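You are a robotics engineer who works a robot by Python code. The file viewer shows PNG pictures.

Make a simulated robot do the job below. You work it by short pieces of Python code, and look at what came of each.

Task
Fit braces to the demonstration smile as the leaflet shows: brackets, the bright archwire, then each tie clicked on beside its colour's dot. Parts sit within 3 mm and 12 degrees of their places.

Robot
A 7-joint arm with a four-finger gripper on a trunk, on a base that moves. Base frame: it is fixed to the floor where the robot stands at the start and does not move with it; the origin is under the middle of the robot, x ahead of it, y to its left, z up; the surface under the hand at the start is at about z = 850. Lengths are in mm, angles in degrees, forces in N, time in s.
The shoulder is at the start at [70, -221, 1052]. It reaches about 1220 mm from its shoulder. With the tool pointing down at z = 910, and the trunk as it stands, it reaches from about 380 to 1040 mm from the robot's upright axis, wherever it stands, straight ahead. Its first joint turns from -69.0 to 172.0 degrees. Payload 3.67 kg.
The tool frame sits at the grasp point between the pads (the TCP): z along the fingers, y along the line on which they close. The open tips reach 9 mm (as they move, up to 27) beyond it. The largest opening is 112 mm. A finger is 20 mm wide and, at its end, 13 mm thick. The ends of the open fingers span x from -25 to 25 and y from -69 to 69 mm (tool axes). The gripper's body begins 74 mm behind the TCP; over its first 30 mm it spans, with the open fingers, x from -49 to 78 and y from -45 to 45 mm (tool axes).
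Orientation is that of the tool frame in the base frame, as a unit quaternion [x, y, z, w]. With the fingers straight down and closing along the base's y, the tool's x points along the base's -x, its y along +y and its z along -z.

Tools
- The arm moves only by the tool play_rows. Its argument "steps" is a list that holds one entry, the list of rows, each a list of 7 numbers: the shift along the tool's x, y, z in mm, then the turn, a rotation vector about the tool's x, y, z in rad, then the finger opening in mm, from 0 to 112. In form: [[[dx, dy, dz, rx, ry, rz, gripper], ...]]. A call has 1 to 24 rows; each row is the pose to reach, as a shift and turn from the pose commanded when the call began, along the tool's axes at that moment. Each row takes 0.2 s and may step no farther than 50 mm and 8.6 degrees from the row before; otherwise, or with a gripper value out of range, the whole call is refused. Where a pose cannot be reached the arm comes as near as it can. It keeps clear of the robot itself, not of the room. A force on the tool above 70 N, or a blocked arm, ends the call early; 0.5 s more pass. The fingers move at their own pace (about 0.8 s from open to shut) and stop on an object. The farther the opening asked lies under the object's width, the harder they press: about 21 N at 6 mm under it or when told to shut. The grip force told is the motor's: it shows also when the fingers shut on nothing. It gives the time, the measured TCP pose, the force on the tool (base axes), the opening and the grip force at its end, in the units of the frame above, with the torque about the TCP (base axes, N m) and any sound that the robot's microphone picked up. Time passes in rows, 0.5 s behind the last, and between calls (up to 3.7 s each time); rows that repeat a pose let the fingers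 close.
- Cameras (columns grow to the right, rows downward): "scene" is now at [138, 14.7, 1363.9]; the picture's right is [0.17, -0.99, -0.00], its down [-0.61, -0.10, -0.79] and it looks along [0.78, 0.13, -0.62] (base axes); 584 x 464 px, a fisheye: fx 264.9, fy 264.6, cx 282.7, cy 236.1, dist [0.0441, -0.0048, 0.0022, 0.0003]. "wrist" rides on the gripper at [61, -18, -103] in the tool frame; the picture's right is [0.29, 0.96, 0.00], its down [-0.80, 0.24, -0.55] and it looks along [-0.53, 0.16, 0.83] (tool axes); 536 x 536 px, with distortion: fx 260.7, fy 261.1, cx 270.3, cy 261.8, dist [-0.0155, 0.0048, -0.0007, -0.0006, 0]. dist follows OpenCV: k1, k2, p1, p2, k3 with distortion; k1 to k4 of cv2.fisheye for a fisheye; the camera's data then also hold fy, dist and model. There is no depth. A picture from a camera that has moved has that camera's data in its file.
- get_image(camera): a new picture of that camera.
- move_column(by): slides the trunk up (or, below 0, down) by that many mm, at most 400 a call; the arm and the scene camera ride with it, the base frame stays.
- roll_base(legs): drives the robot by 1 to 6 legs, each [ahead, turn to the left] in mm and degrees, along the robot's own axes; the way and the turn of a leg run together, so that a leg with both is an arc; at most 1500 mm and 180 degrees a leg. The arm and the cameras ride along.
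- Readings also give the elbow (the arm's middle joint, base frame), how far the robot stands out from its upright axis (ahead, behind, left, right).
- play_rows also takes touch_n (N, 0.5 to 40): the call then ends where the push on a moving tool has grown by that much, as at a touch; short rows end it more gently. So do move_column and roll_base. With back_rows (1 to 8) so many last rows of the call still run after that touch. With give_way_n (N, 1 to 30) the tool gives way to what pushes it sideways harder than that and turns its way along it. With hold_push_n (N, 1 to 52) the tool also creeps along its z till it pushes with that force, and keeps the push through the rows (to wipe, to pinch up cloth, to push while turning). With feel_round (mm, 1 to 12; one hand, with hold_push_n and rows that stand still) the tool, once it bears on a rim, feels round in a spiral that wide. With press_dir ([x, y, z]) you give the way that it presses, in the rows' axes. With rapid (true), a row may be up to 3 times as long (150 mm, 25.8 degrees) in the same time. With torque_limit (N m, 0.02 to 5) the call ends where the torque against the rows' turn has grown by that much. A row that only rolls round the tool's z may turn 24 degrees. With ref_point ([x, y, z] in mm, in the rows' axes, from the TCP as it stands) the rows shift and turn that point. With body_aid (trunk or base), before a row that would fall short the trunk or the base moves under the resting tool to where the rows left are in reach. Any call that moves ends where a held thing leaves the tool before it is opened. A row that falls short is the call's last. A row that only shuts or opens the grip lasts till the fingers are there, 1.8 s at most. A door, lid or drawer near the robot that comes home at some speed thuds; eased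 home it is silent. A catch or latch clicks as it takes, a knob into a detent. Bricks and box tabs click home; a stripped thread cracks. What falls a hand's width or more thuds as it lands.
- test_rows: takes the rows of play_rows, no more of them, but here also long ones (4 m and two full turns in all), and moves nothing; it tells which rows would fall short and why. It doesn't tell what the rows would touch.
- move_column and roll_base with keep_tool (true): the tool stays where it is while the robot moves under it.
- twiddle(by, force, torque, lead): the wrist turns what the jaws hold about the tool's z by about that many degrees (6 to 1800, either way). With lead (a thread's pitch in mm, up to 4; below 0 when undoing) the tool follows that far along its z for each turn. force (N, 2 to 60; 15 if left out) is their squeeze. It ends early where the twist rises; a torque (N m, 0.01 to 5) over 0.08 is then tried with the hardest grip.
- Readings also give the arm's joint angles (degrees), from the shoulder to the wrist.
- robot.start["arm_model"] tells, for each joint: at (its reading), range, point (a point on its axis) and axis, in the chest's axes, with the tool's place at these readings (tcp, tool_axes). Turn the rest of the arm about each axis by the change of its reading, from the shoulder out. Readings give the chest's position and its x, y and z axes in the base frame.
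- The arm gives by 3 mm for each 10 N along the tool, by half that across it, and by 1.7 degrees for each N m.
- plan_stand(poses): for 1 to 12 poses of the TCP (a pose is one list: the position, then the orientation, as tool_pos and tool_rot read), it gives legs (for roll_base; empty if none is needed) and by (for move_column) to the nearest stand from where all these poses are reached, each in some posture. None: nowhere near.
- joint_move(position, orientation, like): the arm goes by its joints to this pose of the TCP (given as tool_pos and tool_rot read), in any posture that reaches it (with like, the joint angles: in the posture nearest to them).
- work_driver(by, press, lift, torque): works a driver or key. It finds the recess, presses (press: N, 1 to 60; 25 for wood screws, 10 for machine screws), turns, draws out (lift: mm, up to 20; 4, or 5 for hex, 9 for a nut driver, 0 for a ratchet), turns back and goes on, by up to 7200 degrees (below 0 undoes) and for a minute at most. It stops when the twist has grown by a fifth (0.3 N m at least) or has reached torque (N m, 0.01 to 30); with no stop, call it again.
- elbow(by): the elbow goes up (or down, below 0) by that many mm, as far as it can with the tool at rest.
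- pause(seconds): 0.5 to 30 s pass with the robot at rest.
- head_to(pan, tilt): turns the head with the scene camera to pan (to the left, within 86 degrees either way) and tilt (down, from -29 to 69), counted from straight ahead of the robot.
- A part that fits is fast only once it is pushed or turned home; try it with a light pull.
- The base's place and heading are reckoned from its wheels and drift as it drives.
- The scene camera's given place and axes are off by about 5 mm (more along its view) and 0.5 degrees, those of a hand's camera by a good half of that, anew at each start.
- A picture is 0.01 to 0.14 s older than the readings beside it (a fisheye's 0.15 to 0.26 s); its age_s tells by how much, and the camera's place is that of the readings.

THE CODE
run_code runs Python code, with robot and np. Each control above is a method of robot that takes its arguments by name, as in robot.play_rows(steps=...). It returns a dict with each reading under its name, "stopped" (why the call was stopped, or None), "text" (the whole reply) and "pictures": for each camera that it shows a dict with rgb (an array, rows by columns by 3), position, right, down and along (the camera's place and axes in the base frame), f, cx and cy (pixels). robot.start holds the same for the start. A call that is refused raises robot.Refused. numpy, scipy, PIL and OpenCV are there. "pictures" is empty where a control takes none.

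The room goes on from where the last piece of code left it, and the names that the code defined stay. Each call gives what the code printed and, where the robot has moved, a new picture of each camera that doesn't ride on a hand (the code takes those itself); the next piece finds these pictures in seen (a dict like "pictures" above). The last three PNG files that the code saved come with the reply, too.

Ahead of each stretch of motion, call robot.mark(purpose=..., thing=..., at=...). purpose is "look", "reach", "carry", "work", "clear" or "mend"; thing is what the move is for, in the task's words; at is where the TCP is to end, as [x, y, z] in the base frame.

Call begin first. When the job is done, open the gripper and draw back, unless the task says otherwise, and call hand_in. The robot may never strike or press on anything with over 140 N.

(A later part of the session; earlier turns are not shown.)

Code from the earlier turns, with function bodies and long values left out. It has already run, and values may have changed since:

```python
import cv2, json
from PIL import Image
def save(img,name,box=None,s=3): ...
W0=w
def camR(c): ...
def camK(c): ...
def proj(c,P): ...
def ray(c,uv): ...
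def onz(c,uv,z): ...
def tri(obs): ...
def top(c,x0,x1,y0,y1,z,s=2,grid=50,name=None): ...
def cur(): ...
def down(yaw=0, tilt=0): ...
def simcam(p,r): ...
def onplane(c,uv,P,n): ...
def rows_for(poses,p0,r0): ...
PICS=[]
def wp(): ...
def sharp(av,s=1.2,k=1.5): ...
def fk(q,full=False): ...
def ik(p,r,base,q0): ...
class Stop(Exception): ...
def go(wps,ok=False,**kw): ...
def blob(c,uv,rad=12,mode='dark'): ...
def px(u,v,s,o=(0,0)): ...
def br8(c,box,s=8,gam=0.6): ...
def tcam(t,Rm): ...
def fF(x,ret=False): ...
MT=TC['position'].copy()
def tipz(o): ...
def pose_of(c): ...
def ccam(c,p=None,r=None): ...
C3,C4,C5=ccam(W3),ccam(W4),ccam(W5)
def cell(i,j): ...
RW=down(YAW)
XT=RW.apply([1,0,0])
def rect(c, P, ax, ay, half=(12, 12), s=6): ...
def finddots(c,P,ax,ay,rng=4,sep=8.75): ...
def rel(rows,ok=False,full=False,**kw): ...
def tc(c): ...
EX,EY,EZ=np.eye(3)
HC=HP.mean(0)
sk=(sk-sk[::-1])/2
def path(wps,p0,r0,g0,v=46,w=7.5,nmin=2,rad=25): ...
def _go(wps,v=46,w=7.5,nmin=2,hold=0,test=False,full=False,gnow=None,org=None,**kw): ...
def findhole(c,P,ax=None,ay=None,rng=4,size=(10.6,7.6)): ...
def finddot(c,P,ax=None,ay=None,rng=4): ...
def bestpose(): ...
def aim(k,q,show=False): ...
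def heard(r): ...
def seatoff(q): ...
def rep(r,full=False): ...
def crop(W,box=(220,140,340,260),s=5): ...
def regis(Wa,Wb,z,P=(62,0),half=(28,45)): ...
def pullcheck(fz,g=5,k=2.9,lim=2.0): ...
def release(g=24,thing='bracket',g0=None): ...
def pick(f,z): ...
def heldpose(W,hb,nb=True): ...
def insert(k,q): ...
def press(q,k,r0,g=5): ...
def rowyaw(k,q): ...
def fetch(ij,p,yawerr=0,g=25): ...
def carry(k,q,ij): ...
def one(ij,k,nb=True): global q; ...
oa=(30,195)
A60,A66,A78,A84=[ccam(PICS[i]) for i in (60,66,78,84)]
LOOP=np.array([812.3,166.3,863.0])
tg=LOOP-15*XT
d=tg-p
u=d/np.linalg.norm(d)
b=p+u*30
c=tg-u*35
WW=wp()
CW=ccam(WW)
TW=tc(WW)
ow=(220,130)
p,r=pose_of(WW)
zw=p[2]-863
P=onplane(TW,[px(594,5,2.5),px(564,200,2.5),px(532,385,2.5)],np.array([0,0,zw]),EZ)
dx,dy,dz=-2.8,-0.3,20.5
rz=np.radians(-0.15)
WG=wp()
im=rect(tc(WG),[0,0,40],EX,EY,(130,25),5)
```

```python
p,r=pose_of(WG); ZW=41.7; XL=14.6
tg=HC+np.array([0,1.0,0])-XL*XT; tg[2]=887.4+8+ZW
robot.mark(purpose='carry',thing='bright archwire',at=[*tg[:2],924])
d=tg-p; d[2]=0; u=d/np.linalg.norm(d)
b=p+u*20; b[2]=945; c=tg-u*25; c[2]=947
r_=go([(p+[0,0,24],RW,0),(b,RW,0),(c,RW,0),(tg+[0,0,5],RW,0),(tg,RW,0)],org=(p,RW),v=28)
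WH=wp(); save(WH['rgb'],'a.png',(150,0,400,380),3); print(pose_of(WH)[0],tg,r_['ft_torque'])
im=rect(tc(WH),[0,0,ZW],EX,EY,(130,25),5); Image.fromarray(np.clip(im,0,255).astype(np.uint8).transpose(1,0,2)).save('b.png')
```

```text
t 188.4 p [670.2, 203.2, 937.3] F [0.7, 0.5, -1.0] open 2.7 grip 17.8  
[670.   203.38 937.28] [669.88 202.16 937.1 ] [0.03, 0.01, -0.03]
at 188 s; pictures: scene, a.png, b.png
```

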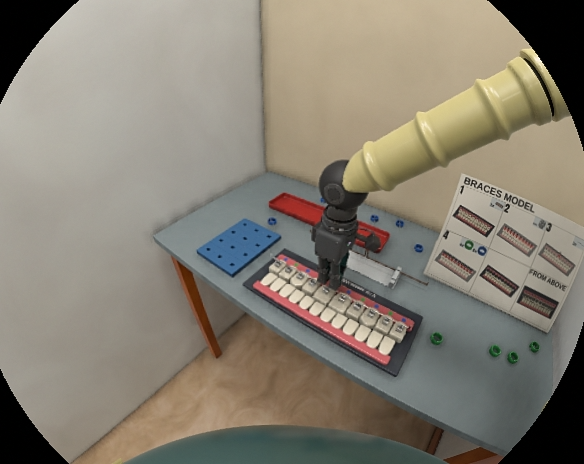

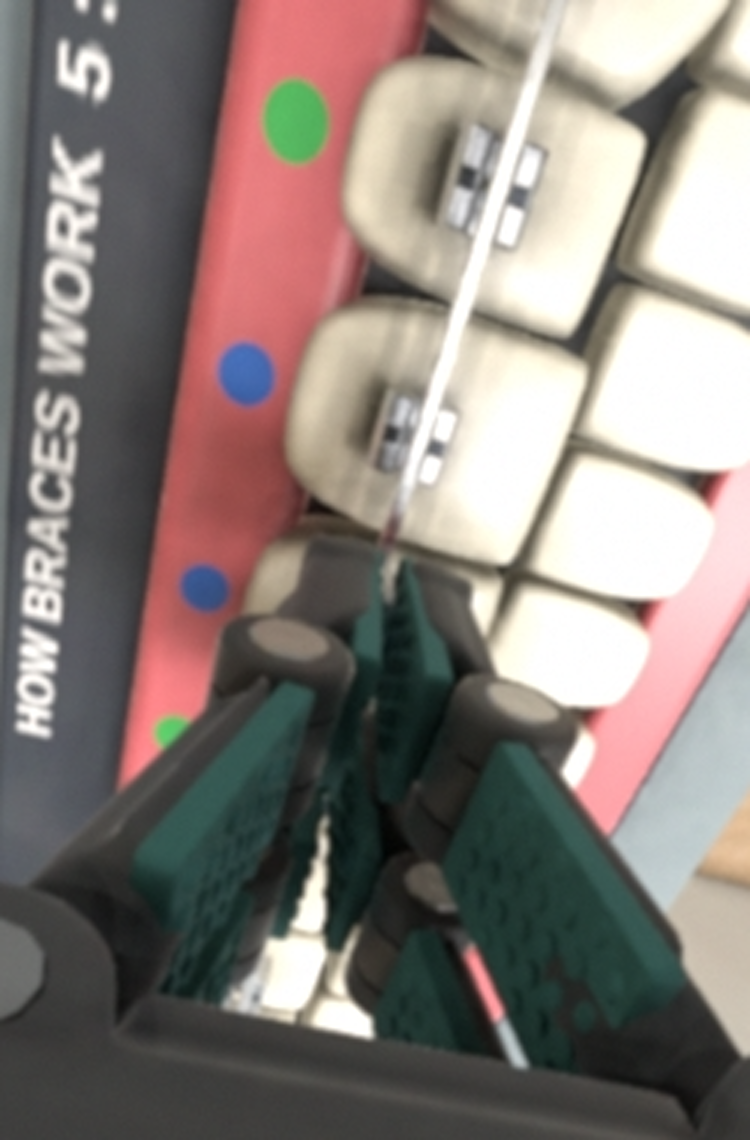

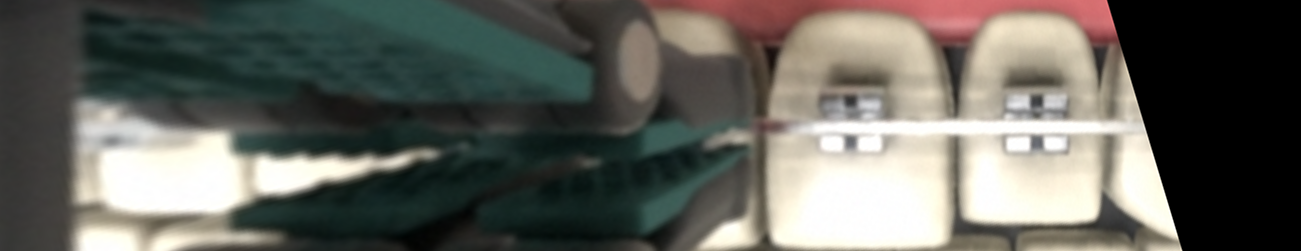

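```python
def rowfit(W,ks,x6,zt):
    T=tc(W)
    for it in range(2):
        D=np.array([finddot(T,[x6-(sk[k-1]-sk[5]),-33.3,zt+3.8])['P'] for k in ks]); s_=np.array([-(sk[k-1]-sk[5]) for k in ks])
        a=np.polyfit(s_,D[:,0],1); zt=MT[2]+(zt+3.8-MT[2])/a[0]-3.8
    b=np.polyfit(D[:,0],D[:,1],1)
    return zt,a[1],b,D
def wirefit(W,z,xs=np.arange(34,95,4.)):
    T=tc(W); out=[]
    for x in xs:
        im=rect(T,[x,0,z],EX,EY,(1,5),10).mean(0); out.append(im)
    return np.array(out)
p,r=pose_of(WH); zt=p[2]-875.3
zt2,x6,b,D=rowfit(WH,(7,6,5),XL+22.2,zt); print(zt,zt2,x6,np.degrees(b[0]),np.polyval(b,15)+33.3,D)
for k in (6,7):
    f=finddots(tc(WH),[x6-(sk[k-1]-sk[5]),0,zt2-12],EX,EY,3); print(k,f['P'],f['sep'])
for W,nm in ((WG,'stand'),(WH,'row')):
    for x0,x1 in ((47,58),(58,68),(88,96)):
        im=rect(tc(W),[(x0+x1)/2,0,ZW],EX,EY,(int((x1-x0)/2),5),10).mean(0)
        pr=im[:,2]; print(nm,x0,np.round(pr[20:85:4]).astype(int))
im=rect(tc(WH),[62,0,ZW],EX,EY,(40,8),16); im=np.clip(im,0,255).astype(np.uint8).transpose(1,0,2).copy(); 
for y in (-1.5,1.5): cv2.line(im,(0,int((y+8)*16)),(im.shape[1],int((y+8)*16)),(255,0,0),1)
Image.fromarray(im).save('b.png')
S3=seen['scene']; save(sharp(S3['rgb'].astype(float),1.0,1.0),'a.png',(255,240,425,360),8)
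```

```text
61.9801354427982 59.67166873165064 39.04015326659549 0.15654550550096982 0.1153708677130112 [[ 78.22 -33.02  63.49]
 [ 38.95 -33.1   63.49]
 [ -5.32 -33.25  63.49]]
6 [39.17 -0.25 47.67] 8.5
7 [77.92 -0.06 47.67] 8.625
stand 47 [195 201 205 205 204 216 242 255 254 254 254 254 249 237 230 227 224]
stand 58 [193 199 205 205 204 217 243 254 254 254 255 254 248 238 233 230 227]
stand 88 [173 175 178 181 184 194 217 238 245 247 245 230 208 202 202 202 202]
row 47 [158 161 165 166 171 193 230 252 254 253 253 245 224 205 198 195 194]
row 58 [141 145 149 155 171 202 240 254 253 254 253 242 212 186 174 170 169]
row 88 [138 140 144 150 160 180 209 230 237 239 232 207 177 159 156 156 157]
at 188 s; pictures: b.png, a.png
```

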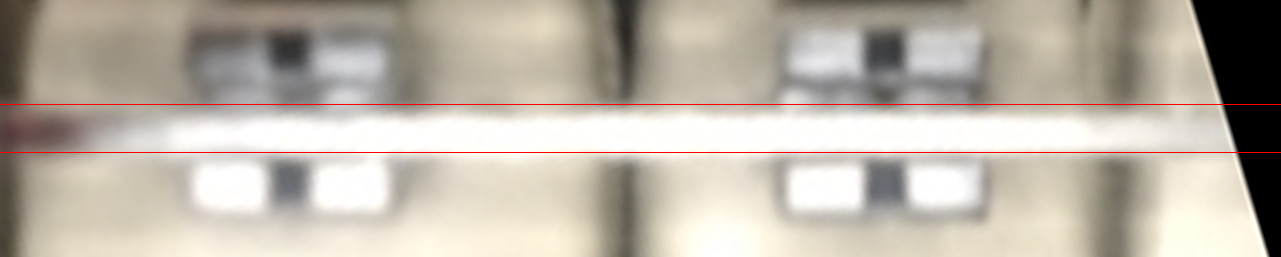

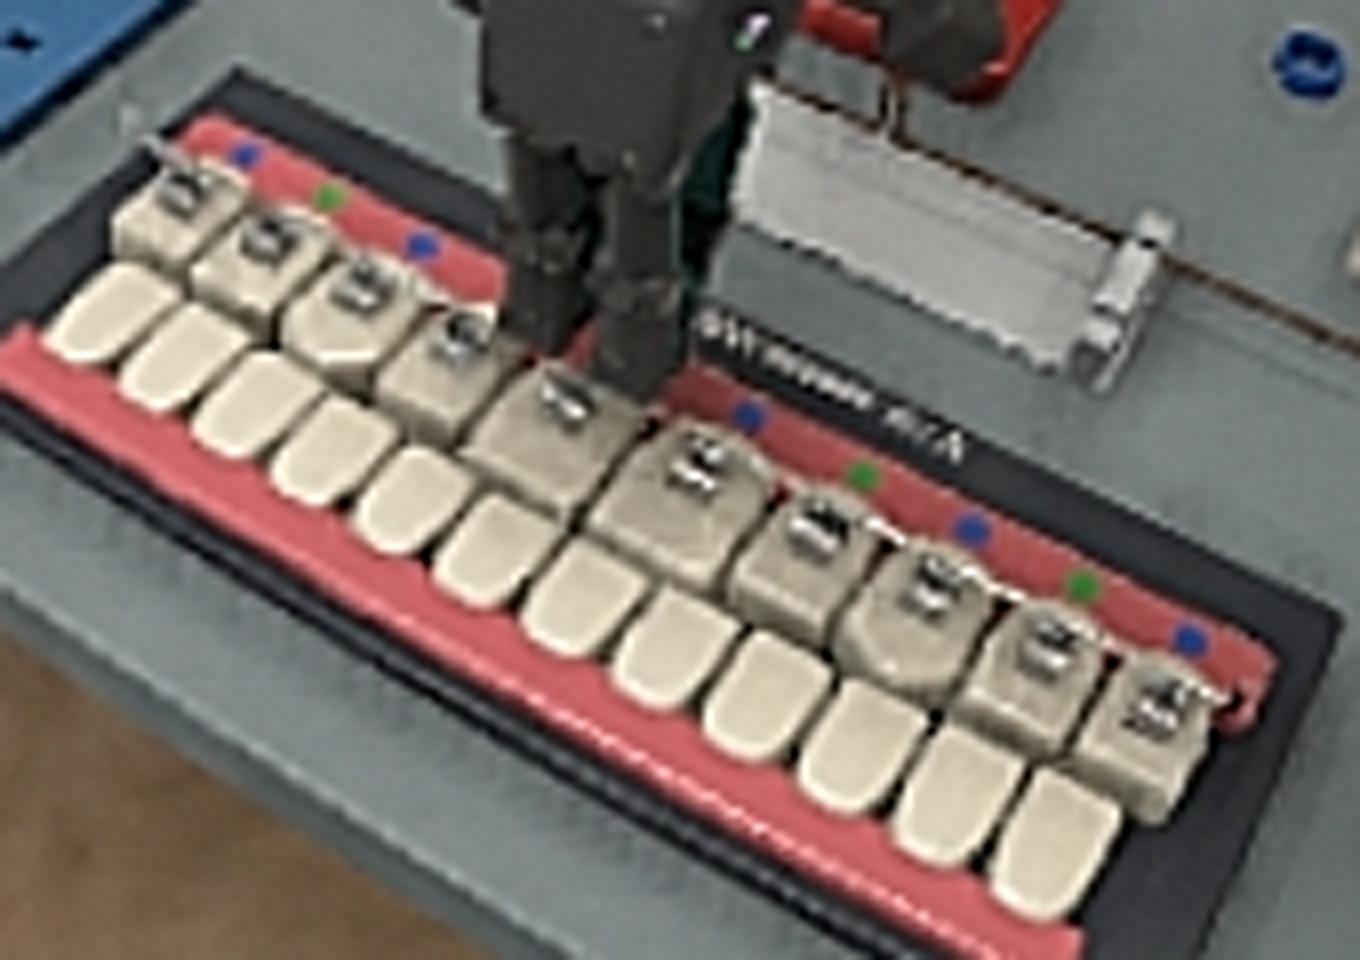

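```python
zs=pose_of(WW)[0][2]-863
print(onplane(TW,[px(525,420,2.5)],np.array([0,0,zs]),EZ),onplane(tc(WG),[px(168,510,3,(150,0))],np.array([0,0,ZW]),EZ))
print(onplane(TW,[px(508,445,2.5)],np.array([0,0,zs-23.4]),EZ),onplane(tc(WG),[px(138,558,3,(150,0))],np.array([0,0,ZW-23.4]),EZ))
rz=np.radians(0.2); dx,dy,dz=2.3,-0.3,3.5
r_=rel([(dx*0.7,dy*0.7,dz*0.6,0,0,rz*0.7,0),(dx,dy,dz,0,0,rz,0)],ref_point=[XL,0,0])
def wirecheck(show=True):
    W=wp(); p,r=pose_of(W); zt=p[2]-875.3
    zt2,x6,b,D=rowfit(W,(7,6,5),XL+22.2,zt); print('zt',round(zt,2),round(zt2,2),'centre x',round(x6+0.3-22.2,2),'row slope',round(np.degrees(b[0]),2),'row y',round(np.polyval(b,15)+33.3,2))
    for x0,x1 in ((47,58),(58,68),(86,94)):
        pr=rect(tc(W),[(x0+x1)/2,0,ZW],EX,EY,(int((x1-x0)/2),5),10).mean(0)[:,2]
        pk=pr[35:70].max(); i=35+pr[35:70].argmax(); lo_=pr[15:30].mean(); hi_=pr[75:90].mean()
        a=i
        while a>0 and pr[a]>(pk+lo_)/2: a-=1
        c=i
        while c<100 and pr[c]>(pk+hi_)/2: c+=1
        print('  wire y at',(x0+x1)/2,round((a+c)/20-5,2),'w',(c-a)/10)
    im=rect(tc(W),[62,0,ZW],EX,EY,(40,10),16); Image.fromarray(np.clip(im,0,255).astype(np.uint8).transpose(1,0,2)).save('b.png')
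    return W
W=wirecheck()
```

```text
[[ 11.86 -40.98  61.14]] [[ 16.01 -40.12  41.7 ]]
[[ 12.56 -40.28  37.74]] [[ 14.48 -39.86  18.3 ]]
t 188.8 p [669.6, 201.9, 933.1] F [-0.1, 0.5, 0.5] open 2.7 grip 17.5  
zt 58.79 57.62 centre x 15.69 row slope 0.17 row y 0.05
  wire y at 52.5 0.5 w 3.0
  wire y at 63.0 0.4 w 3.2
  wire y at 90.0 0.3 w 2.6
at 189 s; pictures: scene, b.png
```

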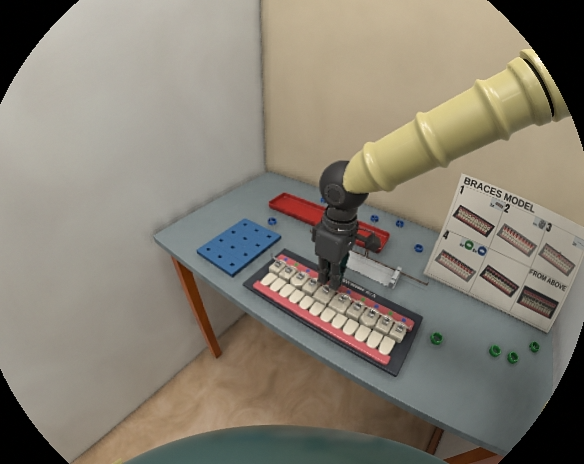

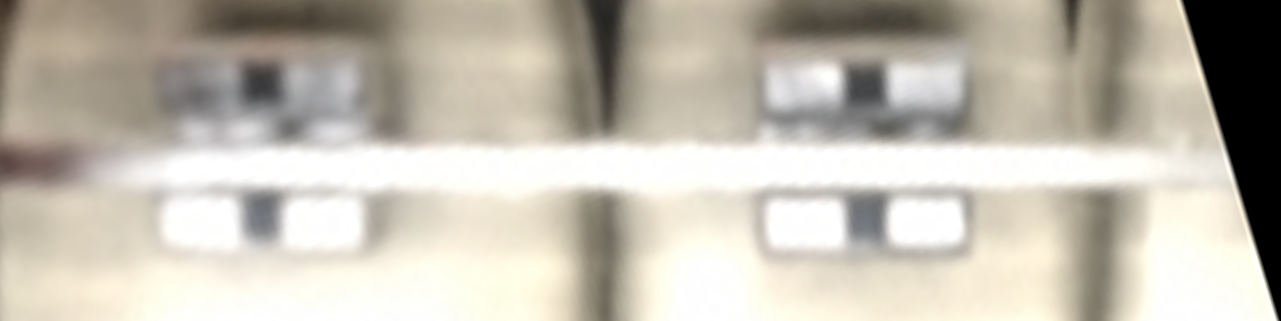

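```python
robot.mark(purpose='work',thing='bright archwire',at=[*tg[:2],923])
rz=np.radians(0.25); dx,dy=0.4,-0.3
r_=rel([(dx,dy,z,0,0,rz,0) for z in (1,3,5,7,9,10.5,12,13.5)],ref_point=[15,0,0],touch_n=3); print(r_['ft_torque'],r_['tool_rot'])
W=wirecheck()
```

```text
t 190.3 p [669.4, 201.0, 929.6] F [-1.3, -1.2, -0.7] open 2.7 grip 17.3 STOP stopped in row 5: the force on the tool changed  
[0.02, 0.0, 0.0] [-0.653, 0.757, 0.003, -0.001]
zt 54.8 52.46 centre x 15.11 row slope -0.35 row y 0.84
  wire y at 52.5 0.3 w 2.8
  wire y at 63.0 0.2 w 3.0
  wire y at 90.0 0.0 w 2.6
at 190 s; pictures: scene, b.png
```

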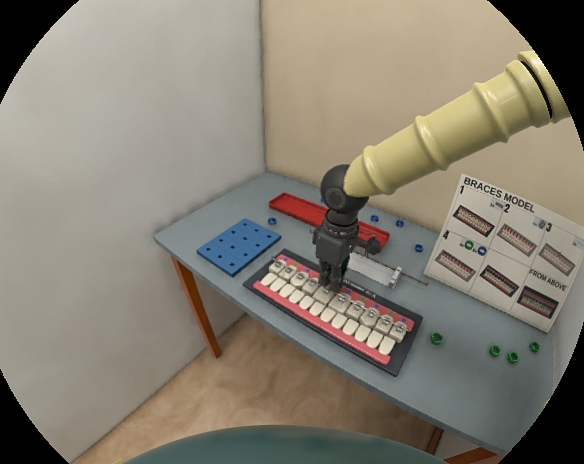

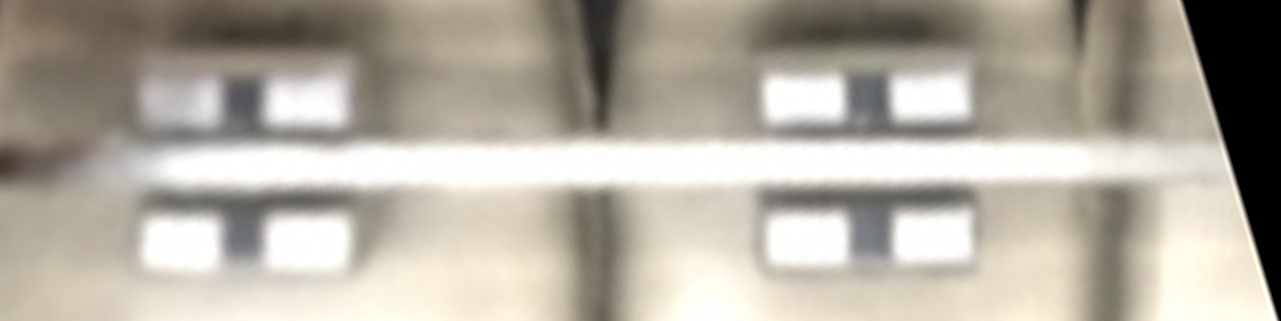

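```python
rz=np.radians(-0.08); dx,dy=0.0,0.5
r_=rel([(dx,dy,z,0,0,rz,0) for z in (0.5,2,3.5,5,6.5,8,9,10)],ref_point=[15,0,0],touch_n=6); print(r_['ft_torque'],r_['tool_rot'])
W=wirecheck()
```

```text
t 192.5 p [669.5, 202.4, 922.0] F [0.3, 0.3, 0.8] open 2.7 grip 17.4 STOP stopped in row 8: the force on the tool changed  
[-0.08, 0.05, 0.02] [-0.653, 0.757, 0.002, -0.001]
zt 47.5 46.02 centre x 14.97 row slope -0.32 row y 0.21
  wire y at 52.5 0.15 w 2.7
  wire y at 63.0 0.1 w 2.8
  wire y at 90.0 -0.1 w 2.6
at 192 s; pictures: scene, b.png
```

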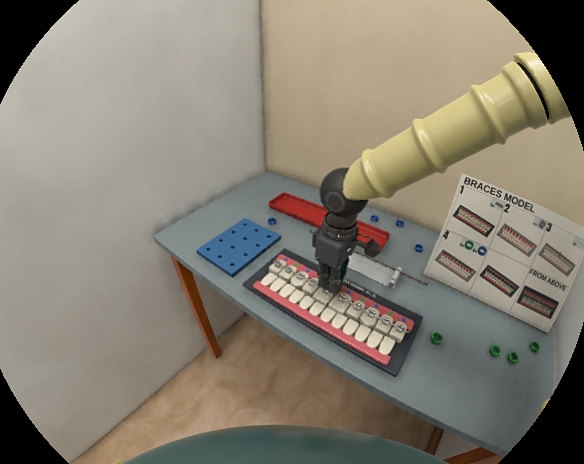

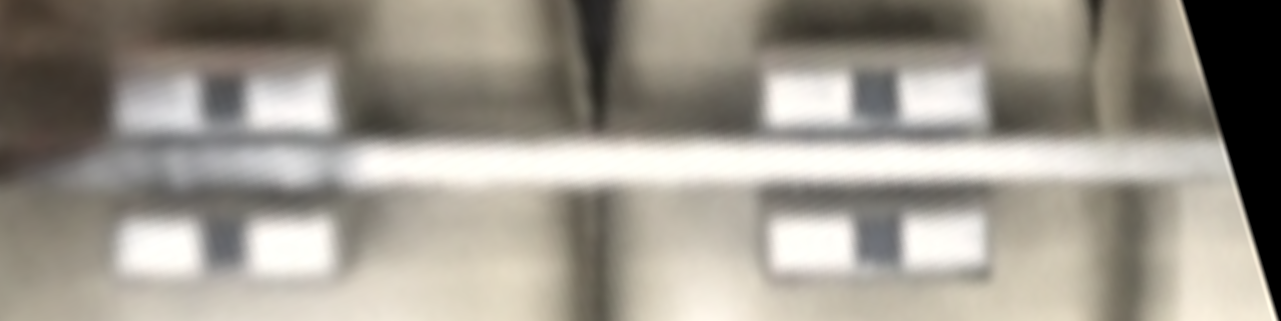

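```python
r_=rel([(0,0,2,0),(0,0,4,0),(0,0,4,0),(0,0,4,0)]); print(r_['ft_torque'],r_['tool_rot'])
W=wirecheck()
S3=robot.get_image(camera='scene')['pictures']['scene']; save(sharp(S3['rgb'].astype(float),1.0,1.0),'a.png',(255,240,425,360),8)
```

```text
t 193.3 p [669.4, 202.4, 921.9] F [-0.12, 0.15, 11.78] open 2.7 grip 17.6  
[-0.14, 0.03, 0.02] [-0.652, 0.758, 0.0, 0.0]
zt 47.45 46.01 centre x 14.92 row slope -0.31 row y 0.23
  wire y at 52.5 0.2 w 2.8
  wire y at 63.0 0.1 w 3.0
  wire y at 90.0 -0.05 w 2.7
at 193 s; pictures: scene, b.png, a.png
```

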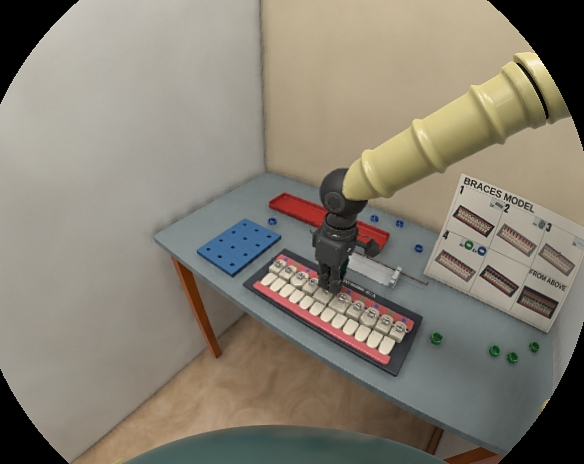

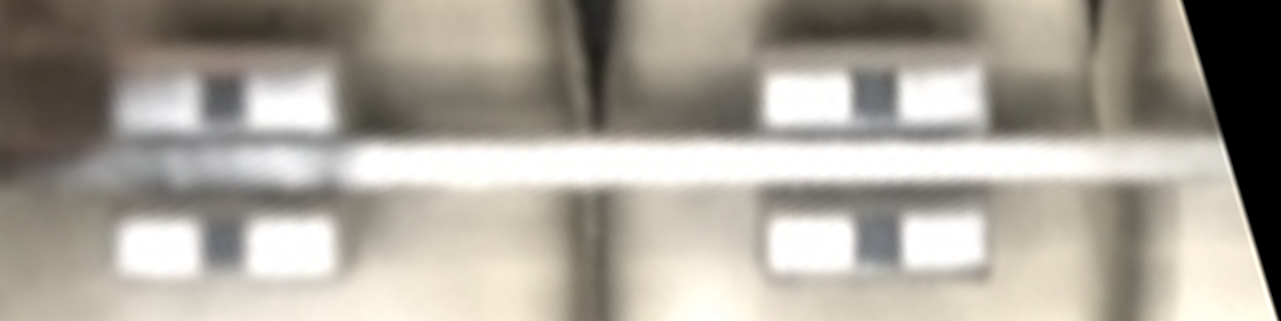

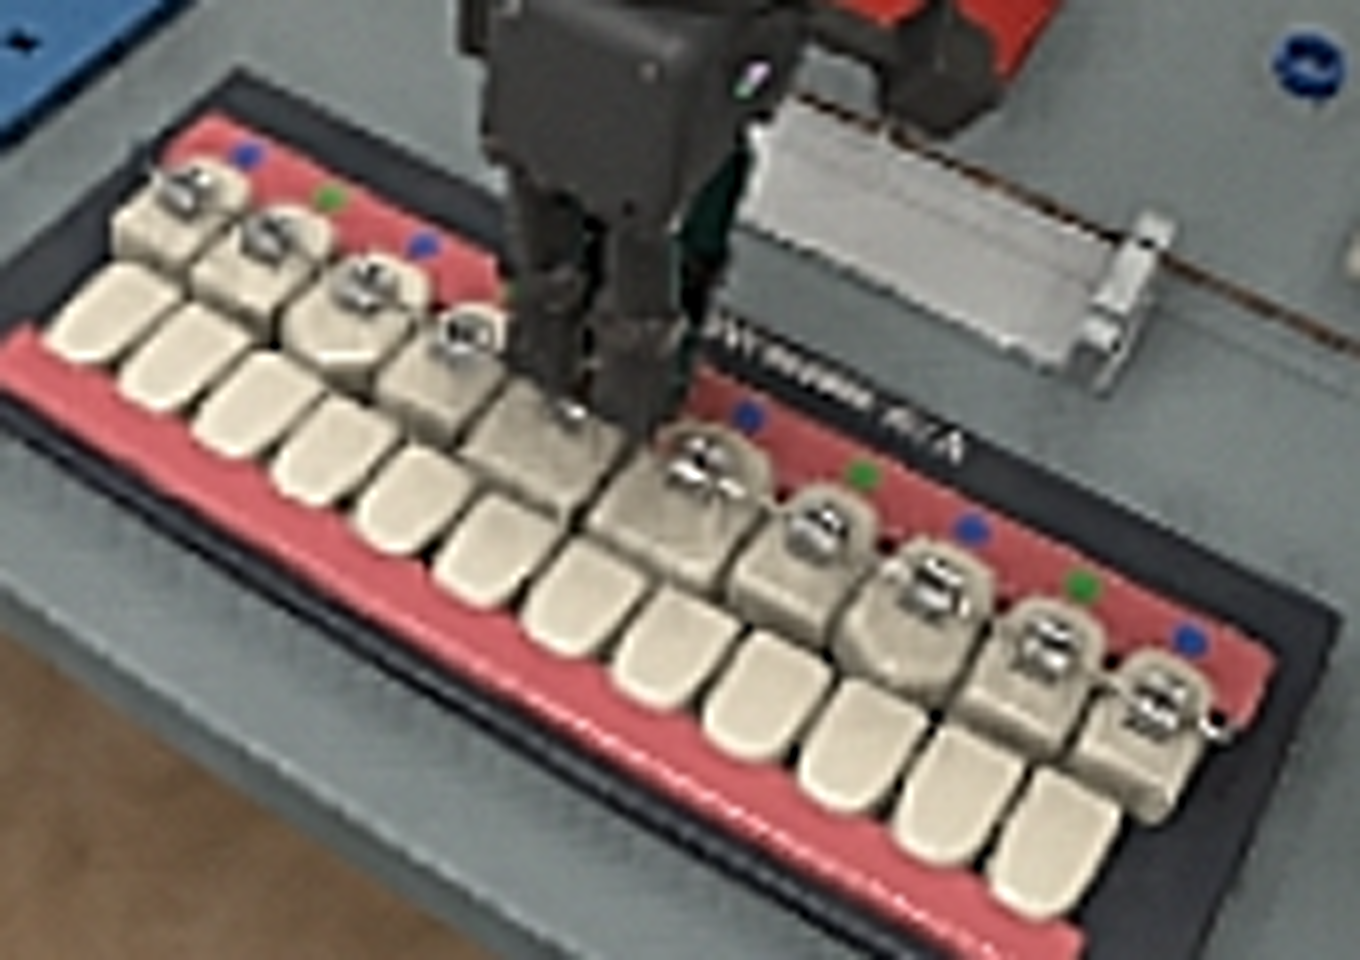

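```python
r_=rel([(0,0,2,0),(0,0,3.3,0),(0,0,3.3,0),(0,0,3.3,0)]); print(r_['ft_torque'],r_['tool_rot'])
W=wirecheck()
# the ties seen so far
S3=robot.get_image(camera='scene')['pictures']['scene']
av=np.mean([robot.get_image(camera='scene')['pictures']['scene']['rgb'].astype(float) for i in range(6)],0)
f=sharp(av,1.0,1.2); f=(255*(f/255.)**0.7).astype(np.uint8)
cs=[(272,221),(324,200),(344,210),(374,219),(400,224),(418,248),(437,339),(495,351),(513,357),(534,347)]
ims=[cv2.resize(f[v-10:v+11,u-10:u+11],None,fx=13,fy=13,interpolation=cv2.INTER_CUBIC) for u,v in cs]
Image.fromarray(np.vstack([np.hstack(ims[:5]),np.hstack(ims[5:])])).save('a.png')
```

```text
t 194.2 p [668.9, 202.1, 921.1] F [-1.41, -0.62, 17.36] open 2.7 grip 17.6  
[-0.29, 0.05, 0.01] [-0.653, 0.758, 0.0, -0.002]
zt 46.31 44.35 centre x 14.67 row slope -0.33 row y 0.0
  wire y at 52.5 0.35 w 2.7
  wire y at 63.0 0.2 w 2.8
  wire y at 90.0 0.0 w 2.6
at 194 s; pictures: scene, b.png, a.png
```

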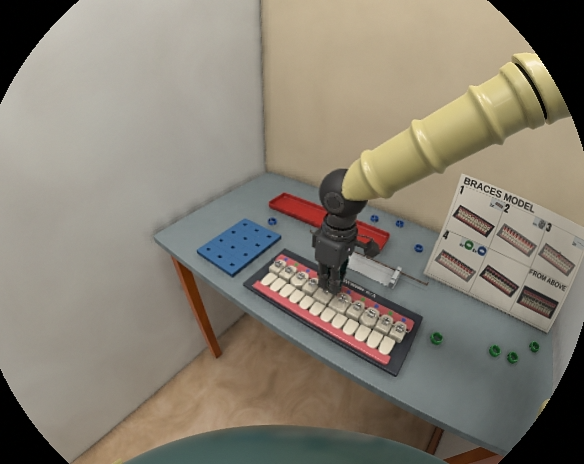

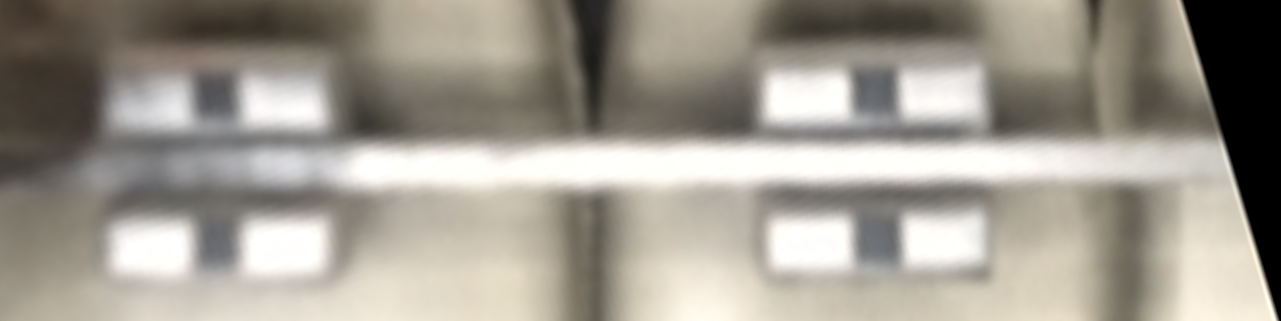

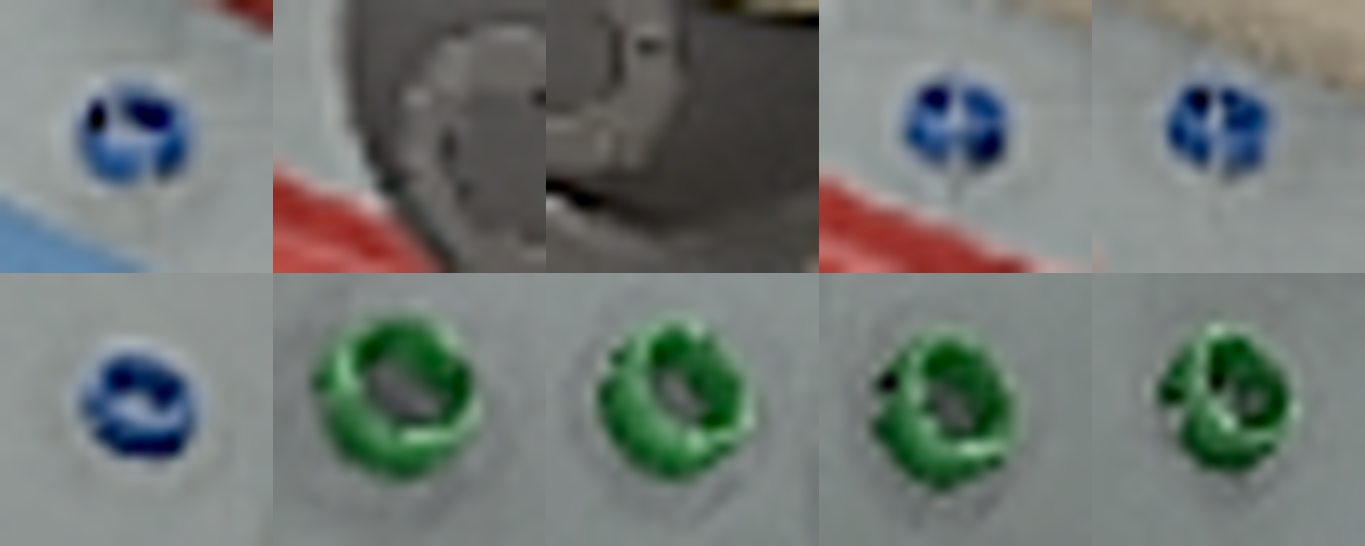

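```python
W0['tp']=np.array(robot.start['tool_pos']);W0['tr']=np.array(robot.start['tool_rot'])
# gripper mask: pixels that belong to the hand are not trusted
TIES={'B1':(874,487),'B2':(1090,392),'B3':(1066,305),'B4':(1072,190),'B5':(1092,100),'B6':(988,16),'G1':(674,-79),'G2':(697,-238),'G3':(694,-291),'G4':(749,-365)}
def colmask(rgb,col):
    im=rgb.astype(float); R_,G_,B_=im[...,0],im[...,1],im[...,2]
    if col=='B': return (B_-np.maximum(R_,G_*0.85))/(im.sum(2)/3+15)
    return (G_-np.maximum(R_,B_))/(im.sum(2)/3+15)
rows_=[]
for nm,xy in TIES.items():
    cand=[]
    for i,c in enumerate([W0]+PICS):
        if 1<i<7: continue
        C=ccam(c); P=np.array([*xy,856.]); Q=camR(C)@(P-C['position'])
        if Q[2]<20: continue
        u=proj(C,P)
        if 12<u[0]<524 and 12<u[1]<400:
            rad=int(260*22/Q[2])+3; sub=colmask(c['rgb'],nm[0])[max(0,int(u[1])-rad):int(u[1])+rad,max(0,int(u[0])-rad):int(u[0])+rad]
            a=(sub>(0.75 if nm[0]=='B' else 0.3)).sum()
            if a>60: cand.append((a,i-1,u,rad))
    cand.sort(key=lambda t:-t[0]); print(nm,[(a,i) for a,i,u,rad in cand[:8]])
    ims=[]
    for a,i,u,rad in cand[:5]:
        c=([W0]+PICS)[i+1]; ims.append(cv2.resize(cv2.getRectSubPix(c['rgb'],(2*rad,2*rad),(float(u[0]),float(u[1]))),(220,220),interpolation=cv2.INTER_CUBIC))
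    while len(ims)<5: ims.append(np.zeros((220,220,3),np.uint8))
    rows_.append(np.vstack(ims))
Image.fromarray(np.hstack(rows_[:6])).save('a.png'); Image.fromarray(np.hstack(rows_[6:])[:440]).save('b.png')
```

```text
B1 [(np.int64(783), 74), (np.int64(783), 95), (np.int64(612), 94), (np.int64(575), 39), (np.int64(567), 38), (np.int64(545), 73), (np.int64(390), 37), (np.int64(283), 97)]
B2 []
B3 []
B4 []
B5 [(np.int64(75), 6)]
B6 [(np.int64(273), 6)]
G1 [(np.int64(172), -1)]
G2 [(np.int64(171), -1)]
G3 [(np.int64(234), -1)]
G4 [(np.int64(219), -1)]
at 194 s; pictures: a.png, b.png
```

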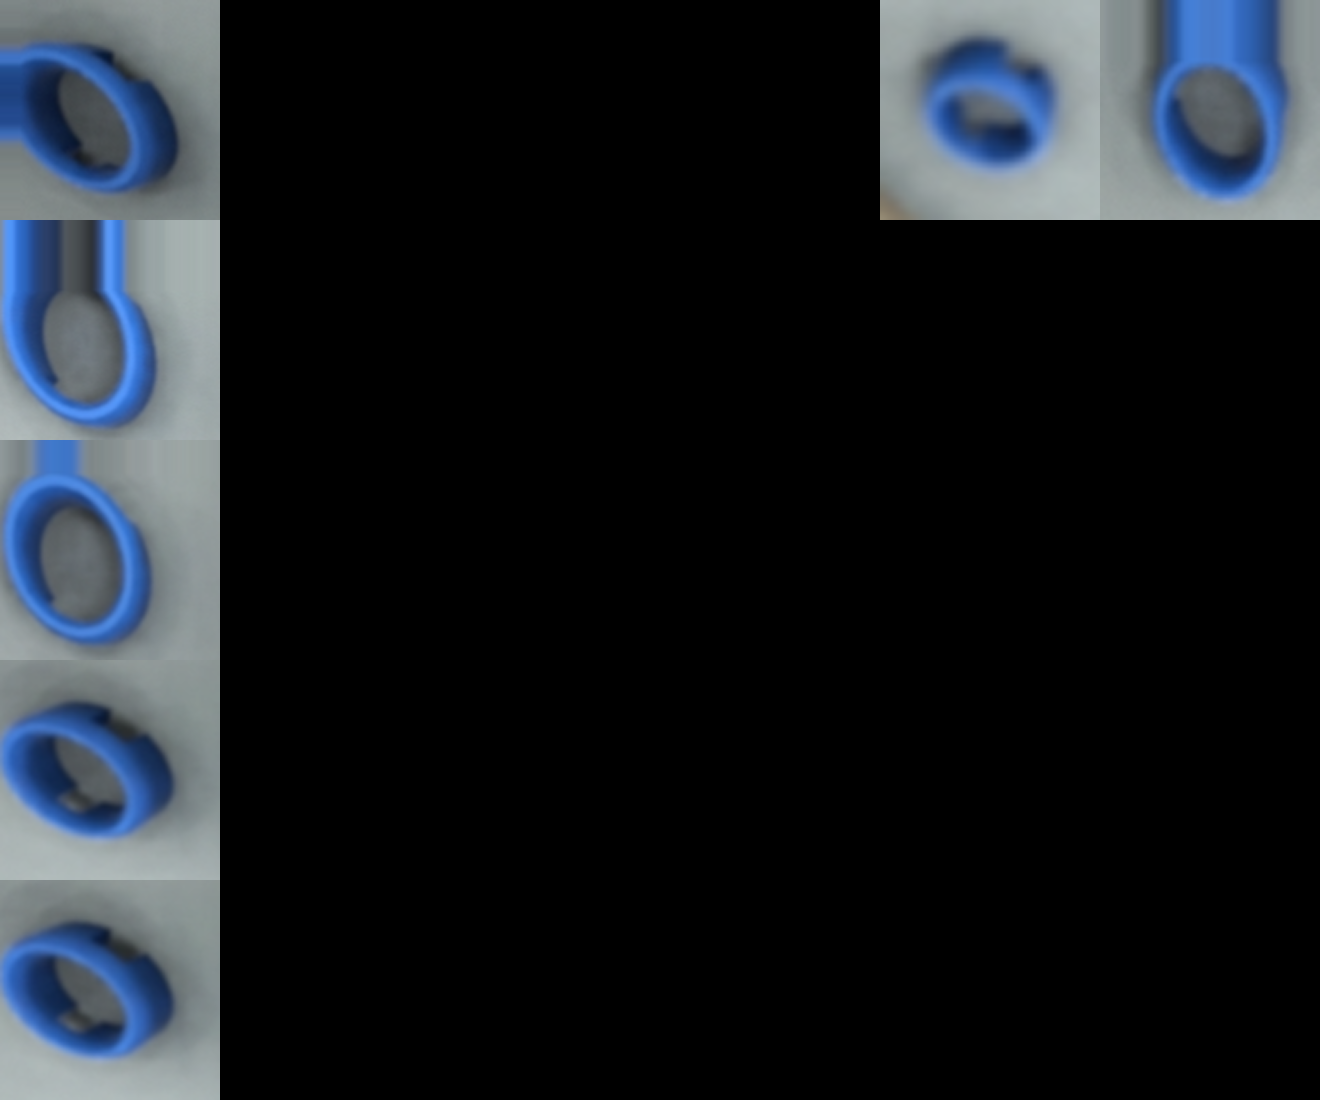

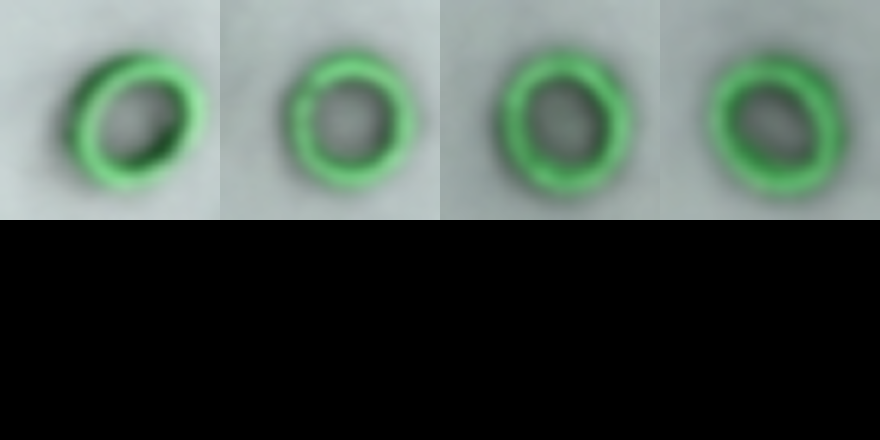

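```python
from scipy.optimize import minimize
SH=dict(R=14.5,r=11.0,h=13.0,nw=4.0,nh=7.0)
class RingView:
    def __init__(s,c,P,rad=24,ss=3,blur=0.9,valid=None,up=(0,0,1)):
        # frame: c's own frame; up is the ring's axis in it
        s.c=c; s.sg=up[2]; P=np.array(P,float)
        a=np.linspace(0,2*np.pi,24); pts=np.vstack([P+np.c_[rad*np.cos(a),rad*np.sin(a),np.full(24,z*s.sg)] for z in (0,13)])
        uv=proj(c,pts); Hh,Ww=c['rgb'].shape[:2]
        s.u0,s.v0=np.maximum(np.floor(uv.min(0)).astype(int),0); s.u1,s.v1=np.minimum(np.ceil(uv.max(0)).astype(int),[Ww-1,Hh-1])
        s.ss=ss; s.blur=blur
        us=s.u0-0.5+(np.arange((s.u1-s.u0+1)*ss)+0.5)/ss; vs=s.v0-0.5+(np.arange((s.v1-s.v0+1)*ss)+0.5)/ss
        U,V=np.meshgrid(us,vs); d=ray(c,np.c_[U.ravel(),V.ravel()]).reshape(*U.shape,3)
        s.k=(d[...,:2]/d[...,2:]).astype(np.float32)
        s.im=c['rgb'][s.v0:s.v1+1,s.u0:s.u1+1].astype(np.float32)
        m=np.zeros(s.im.shape[:2],np.uint8); cv2.fillConvexPoly(m,cv2.convexHull(np.round(uv-[s.u0,s.v0]).astype(np.int32)),1)
        s.m=m>0
        if valid is not None: s.m&=valid[s.v0:s.v1+1,s.u0:s.u1+1]
    def feats(s,P,yaw,sh):
        o=s.c['position']; R,r,h,nw,nh=[sh[k] for k in('R','r','h','nw','nh')]
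        cs,sn=np.cos(np.radians(yaw)),np.sin(np.radians(yaw))
        t=s.k*(P[2]+s.sg*h-o[2])+(o[:2]-P[:2]).astype(np.float32); dv=s.k*(-s.sg*h)
        x=t[...,0]*cs+t[...,1]*sn; y=-t[...,0]*sn+t[...,1]*cs; dx=dv[...,0]*cs+dv[...,1]*sn; dy=-dv[...,0]*sn+dv[...,1]*cs
        rr=np.hypot(x,y); topf=(rr<=R)&(rr>=r)
        A=dx*dx+dy*dy+1e-9;B=x*dx+y*dy
        def roots(q): 
            D=B*B-A*(rr*rr-q*q); ok=D>0; D=np.sqrt(np.maximum(D,0)); return (-B-D)/A,(-B+D)/A,ok
        o1,o2,oko=roots(R); i1,i2,oki=roots(r)
        tn=1-nh/h
        def seg(a,b,ok):
            # solid hit within wall segment [a,b]
            a2=np.maximum(a,0); b2=np.minimum(b,1); ok=ok&(a2<b2)
            ya=np.abs(y+dy*a2); yb=np.abs(y+dy*b2)
            face=ok&((a2<tn)|(ya>nw)); side=ok&~face&(yb>nw)
            return face,side
        f1,s1=seg(o1,np.where(oki,i1,o2),oko&(rr>R)); f2,s2=seg(i2,o2,oki&(i2>0))
        f2&=~(f1|s1|topf); s2&=~(f1|s1|topf)
        solid=topf|f1|s1|f2|s2
        xb=x+dx; yb=y+dy; rb=np.hypot(xb,yb)
        bg=~solid; e=np.exp(-np.maximum(rb-R,0)/4)
        F=[topf,f1,f1*(x+dx*o1)/R,f1*(y+dy*o1)/R,f1*o1,f2,f2*(x+dx*i2)/r,f2*(y+dy*i2)/r,f2*i2,s1|s2,bg,bg*xb/30,bg*yb/30,bg*e,bg*(rb<R)]
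        F=np.stack(F,-1).astype(np.float32)
        n0,n1=s.im.shape[:2]
        F=F.reshape(n0,s.ss,n1,s.ss,-1).mean((1,3))
        return cv2.GaussianBlur(F,(0,0),s.blur)
    def cost(s,P,yaw,sh,ret=False):
        F=s.feats(np.array(P,float),yaw,sh); A=F[s.m]; b=s.im[s.m]
        co=np.linalg.solve(A.T@A+1e-2*np.eye(A.shape[1]),A.T@b); e=A@co-b
        if ret: return np.clip(F@co,0,255)
        g=e.mean(1,keepdims=True); ch=e-g
        return float(np.mean(0.35*g[:,0]**2+(ch**2).sum(1)))
    def show(s,P,yaw,sh,n=260):
        m=s.cost(P,yaw,sh,True); a=s.im*(0.6+0.4*s.m[...,None])
        return np.vstack([cv2.resize(np.clip(v,0,255).astype(np.uint8),(n,n),interpolation=cv2.INTER_CUBIC) for v in (a,m)])
def blobpos(c,P,col,z,rad=26):
    im=rect(c,[P[0],P[1],z],EX,EY,(rad,rad),2); m=colmask(im,col)>(0.7 if col=='B' else 0.25)
    pts=np.argwhere(m); hull=cv2.convexHull(pts.astype(np.int32)); M=cv2.moments(hull)
    return np.array([P[0]+M['m10']/M['m00']/2-rad,P[1]+M['m01']/M['m00']/2-rad])
def fitring(v,P,yaws,sh,it=150):
    P=np.array(P,float)
    f=lambda x:v.cost([x[0],x[1],P[2]],x[2]*5,sh)
    def nm(x0,st): return minimize(f,x0,method='Nelder-Mead',options=dict(initial_simplex=np.vstack([x0,x0+np.diag(st)]),xatol=0.03,fatol=0.02,maxfev=it))
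    x=np.r_[P[:2],yaws[0]/5]
    if len(yaws)>1:
        x=nm(x,[1,1,0.01]).x; cs=[f([x[0],x[1],y/5]) for y in yaws]; x[2]=yaws[int(np.argmin(cs))]/5
    s=nm(x,[.6,.6,1.2]); return np.r_[s.x[:2],P[2]],s.x[2]*5,s.fun
import time; t0=time.time()
views=[]
for i in (74,39,37,97):
    C=ccam(PICS[i]); P=np.r_[blobpos(C,TIES['B1'],'B',857),850.5]; v=RingView(C,P,21); P,yaw,c_=fitring(v,P,np.arange(0,180,10),SH); print(i,P,yaw,c_); views.append([v,P,yaw])
print(time.time()-t0)
Image.fromarray(np.hstack([v.show(P,yaw,SH) for v,P,yaw in views])).save('a.png')
```

```text
74 [877.31 489.12 850.5 ] 57.897875578621374 140.05361692071267
39 [876.08 487.11 850.5 ] 111.12632775634393 197.43160375845144
37 [877.13 486.55 850.5 ] 117.82910008529299 141.7091562445533
97 [874.74 483.07 850.5 ] 135.72929399063617 245.01793413853568
23.360005378723145
at 194 s; pictures: a.png
```

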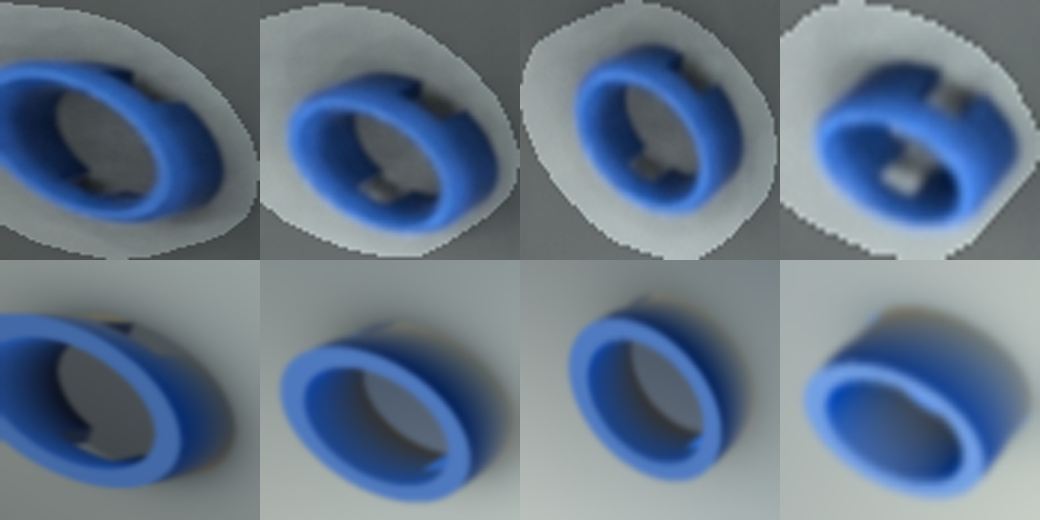

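```python
_feats=RingView.feats
def feats2(s,P,yaw,sh): return _feats(s,P,yaw,sh)[...,[0,1,2,3,5,6,7,9,10,11,12,13,14]]
RingView.feats=feats2
SH=dict(R=14.2,r=11.3,h=11.5,nw=4.0,nh=6.0)
for vv in views:
    P,yaw,c_=fitring(vv[0],vv[1],[50],SH,80); vv[1],vv[2]=P,yaw; print(P,yaw,c_)
keys=['R','r','h','nw','nh']
for rep_ in range(2):
    def fs(x):
        sh=dict(zip(keys,x[:5])); 
        return sum(v.cost(P+np.r_[x[5:7],0],yaw,sh) for v,P,yaw in views[1:])
    x0=np.r_[[SH[k] for k in keys],0,0]; s=minimize(fs,x0,method='Nelder-Mead',options=dict(initial_simplex=np.vstack([x0,x0+np.diag([.4,.4,.8,.6,.8,.3,.3])]),maxfev=200))
    SH=dict(zip(keys,s.x[:5])); print(SH,s.fun)
    for vv in views:
        P,yaw,c_=fitring(vv[0],vv[1]+np.r_[s.x[5:7],0],[vv[2]],SH,60); vv[1],vv[2]=P,yaw; print(P,yaw,c_)
Image.fromarray(np.hstack([v.show(P,yaw,SH) for v,P,yaw in views])).save('a.png')
```

```text
[878.19 489.55 850.5 ] 54.79697307564499 172.80349772978929
[877.76 488.08 850.5 ] 54.303905900743736 226.66101695388082
[878.54 487.61 850.5 ] 55.63295207145616 164.66205822673803
[876.73 485.   850.5 ] 53.849905832010606 237.7532277170863
{'R': np.float64(13.920499008244938), 'r': np.float64(9.914253183474607), 'h': np.float64(9.551102995128968), 'nw': np.float64(3.558321270043102), 'nh': np.float64(6.009615560004804)} 235.4182535987188
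[878.51 489.78 850.5 ] 54.61398071868146 61.76982067509449
[879.06 488.75 850.5 ] 54.20455860664574 71.16213784786419
[879.56 488.1  850.5 ] 54.300446786655705 51.573910086417904
[878.02 486.45 850.5 ] 53.700320164994025 88.12835783674502
{'R': np.float64(14.017094989507202), 'r': np.float64(9.846889124673945), 'h': np.float64(9.241902122064634), 'nw': np.float64(3.5637862727614182), 'nh': np.float64(5.866221776474127)} 205.95032821782002
[878.68 489.79 850.5 ] 54.842264984995914 60.73362715941238
[879.2  488.86 850.5 ] 54.20455860664574 69.00076142457358
[879.79 488.2  850.5 ] 53.789045519937616 49.891349103285734
[878.16 486.57 850.5 ] 53.703083683321395 86.7778267634334
at 194 s; pictures: a.png
```

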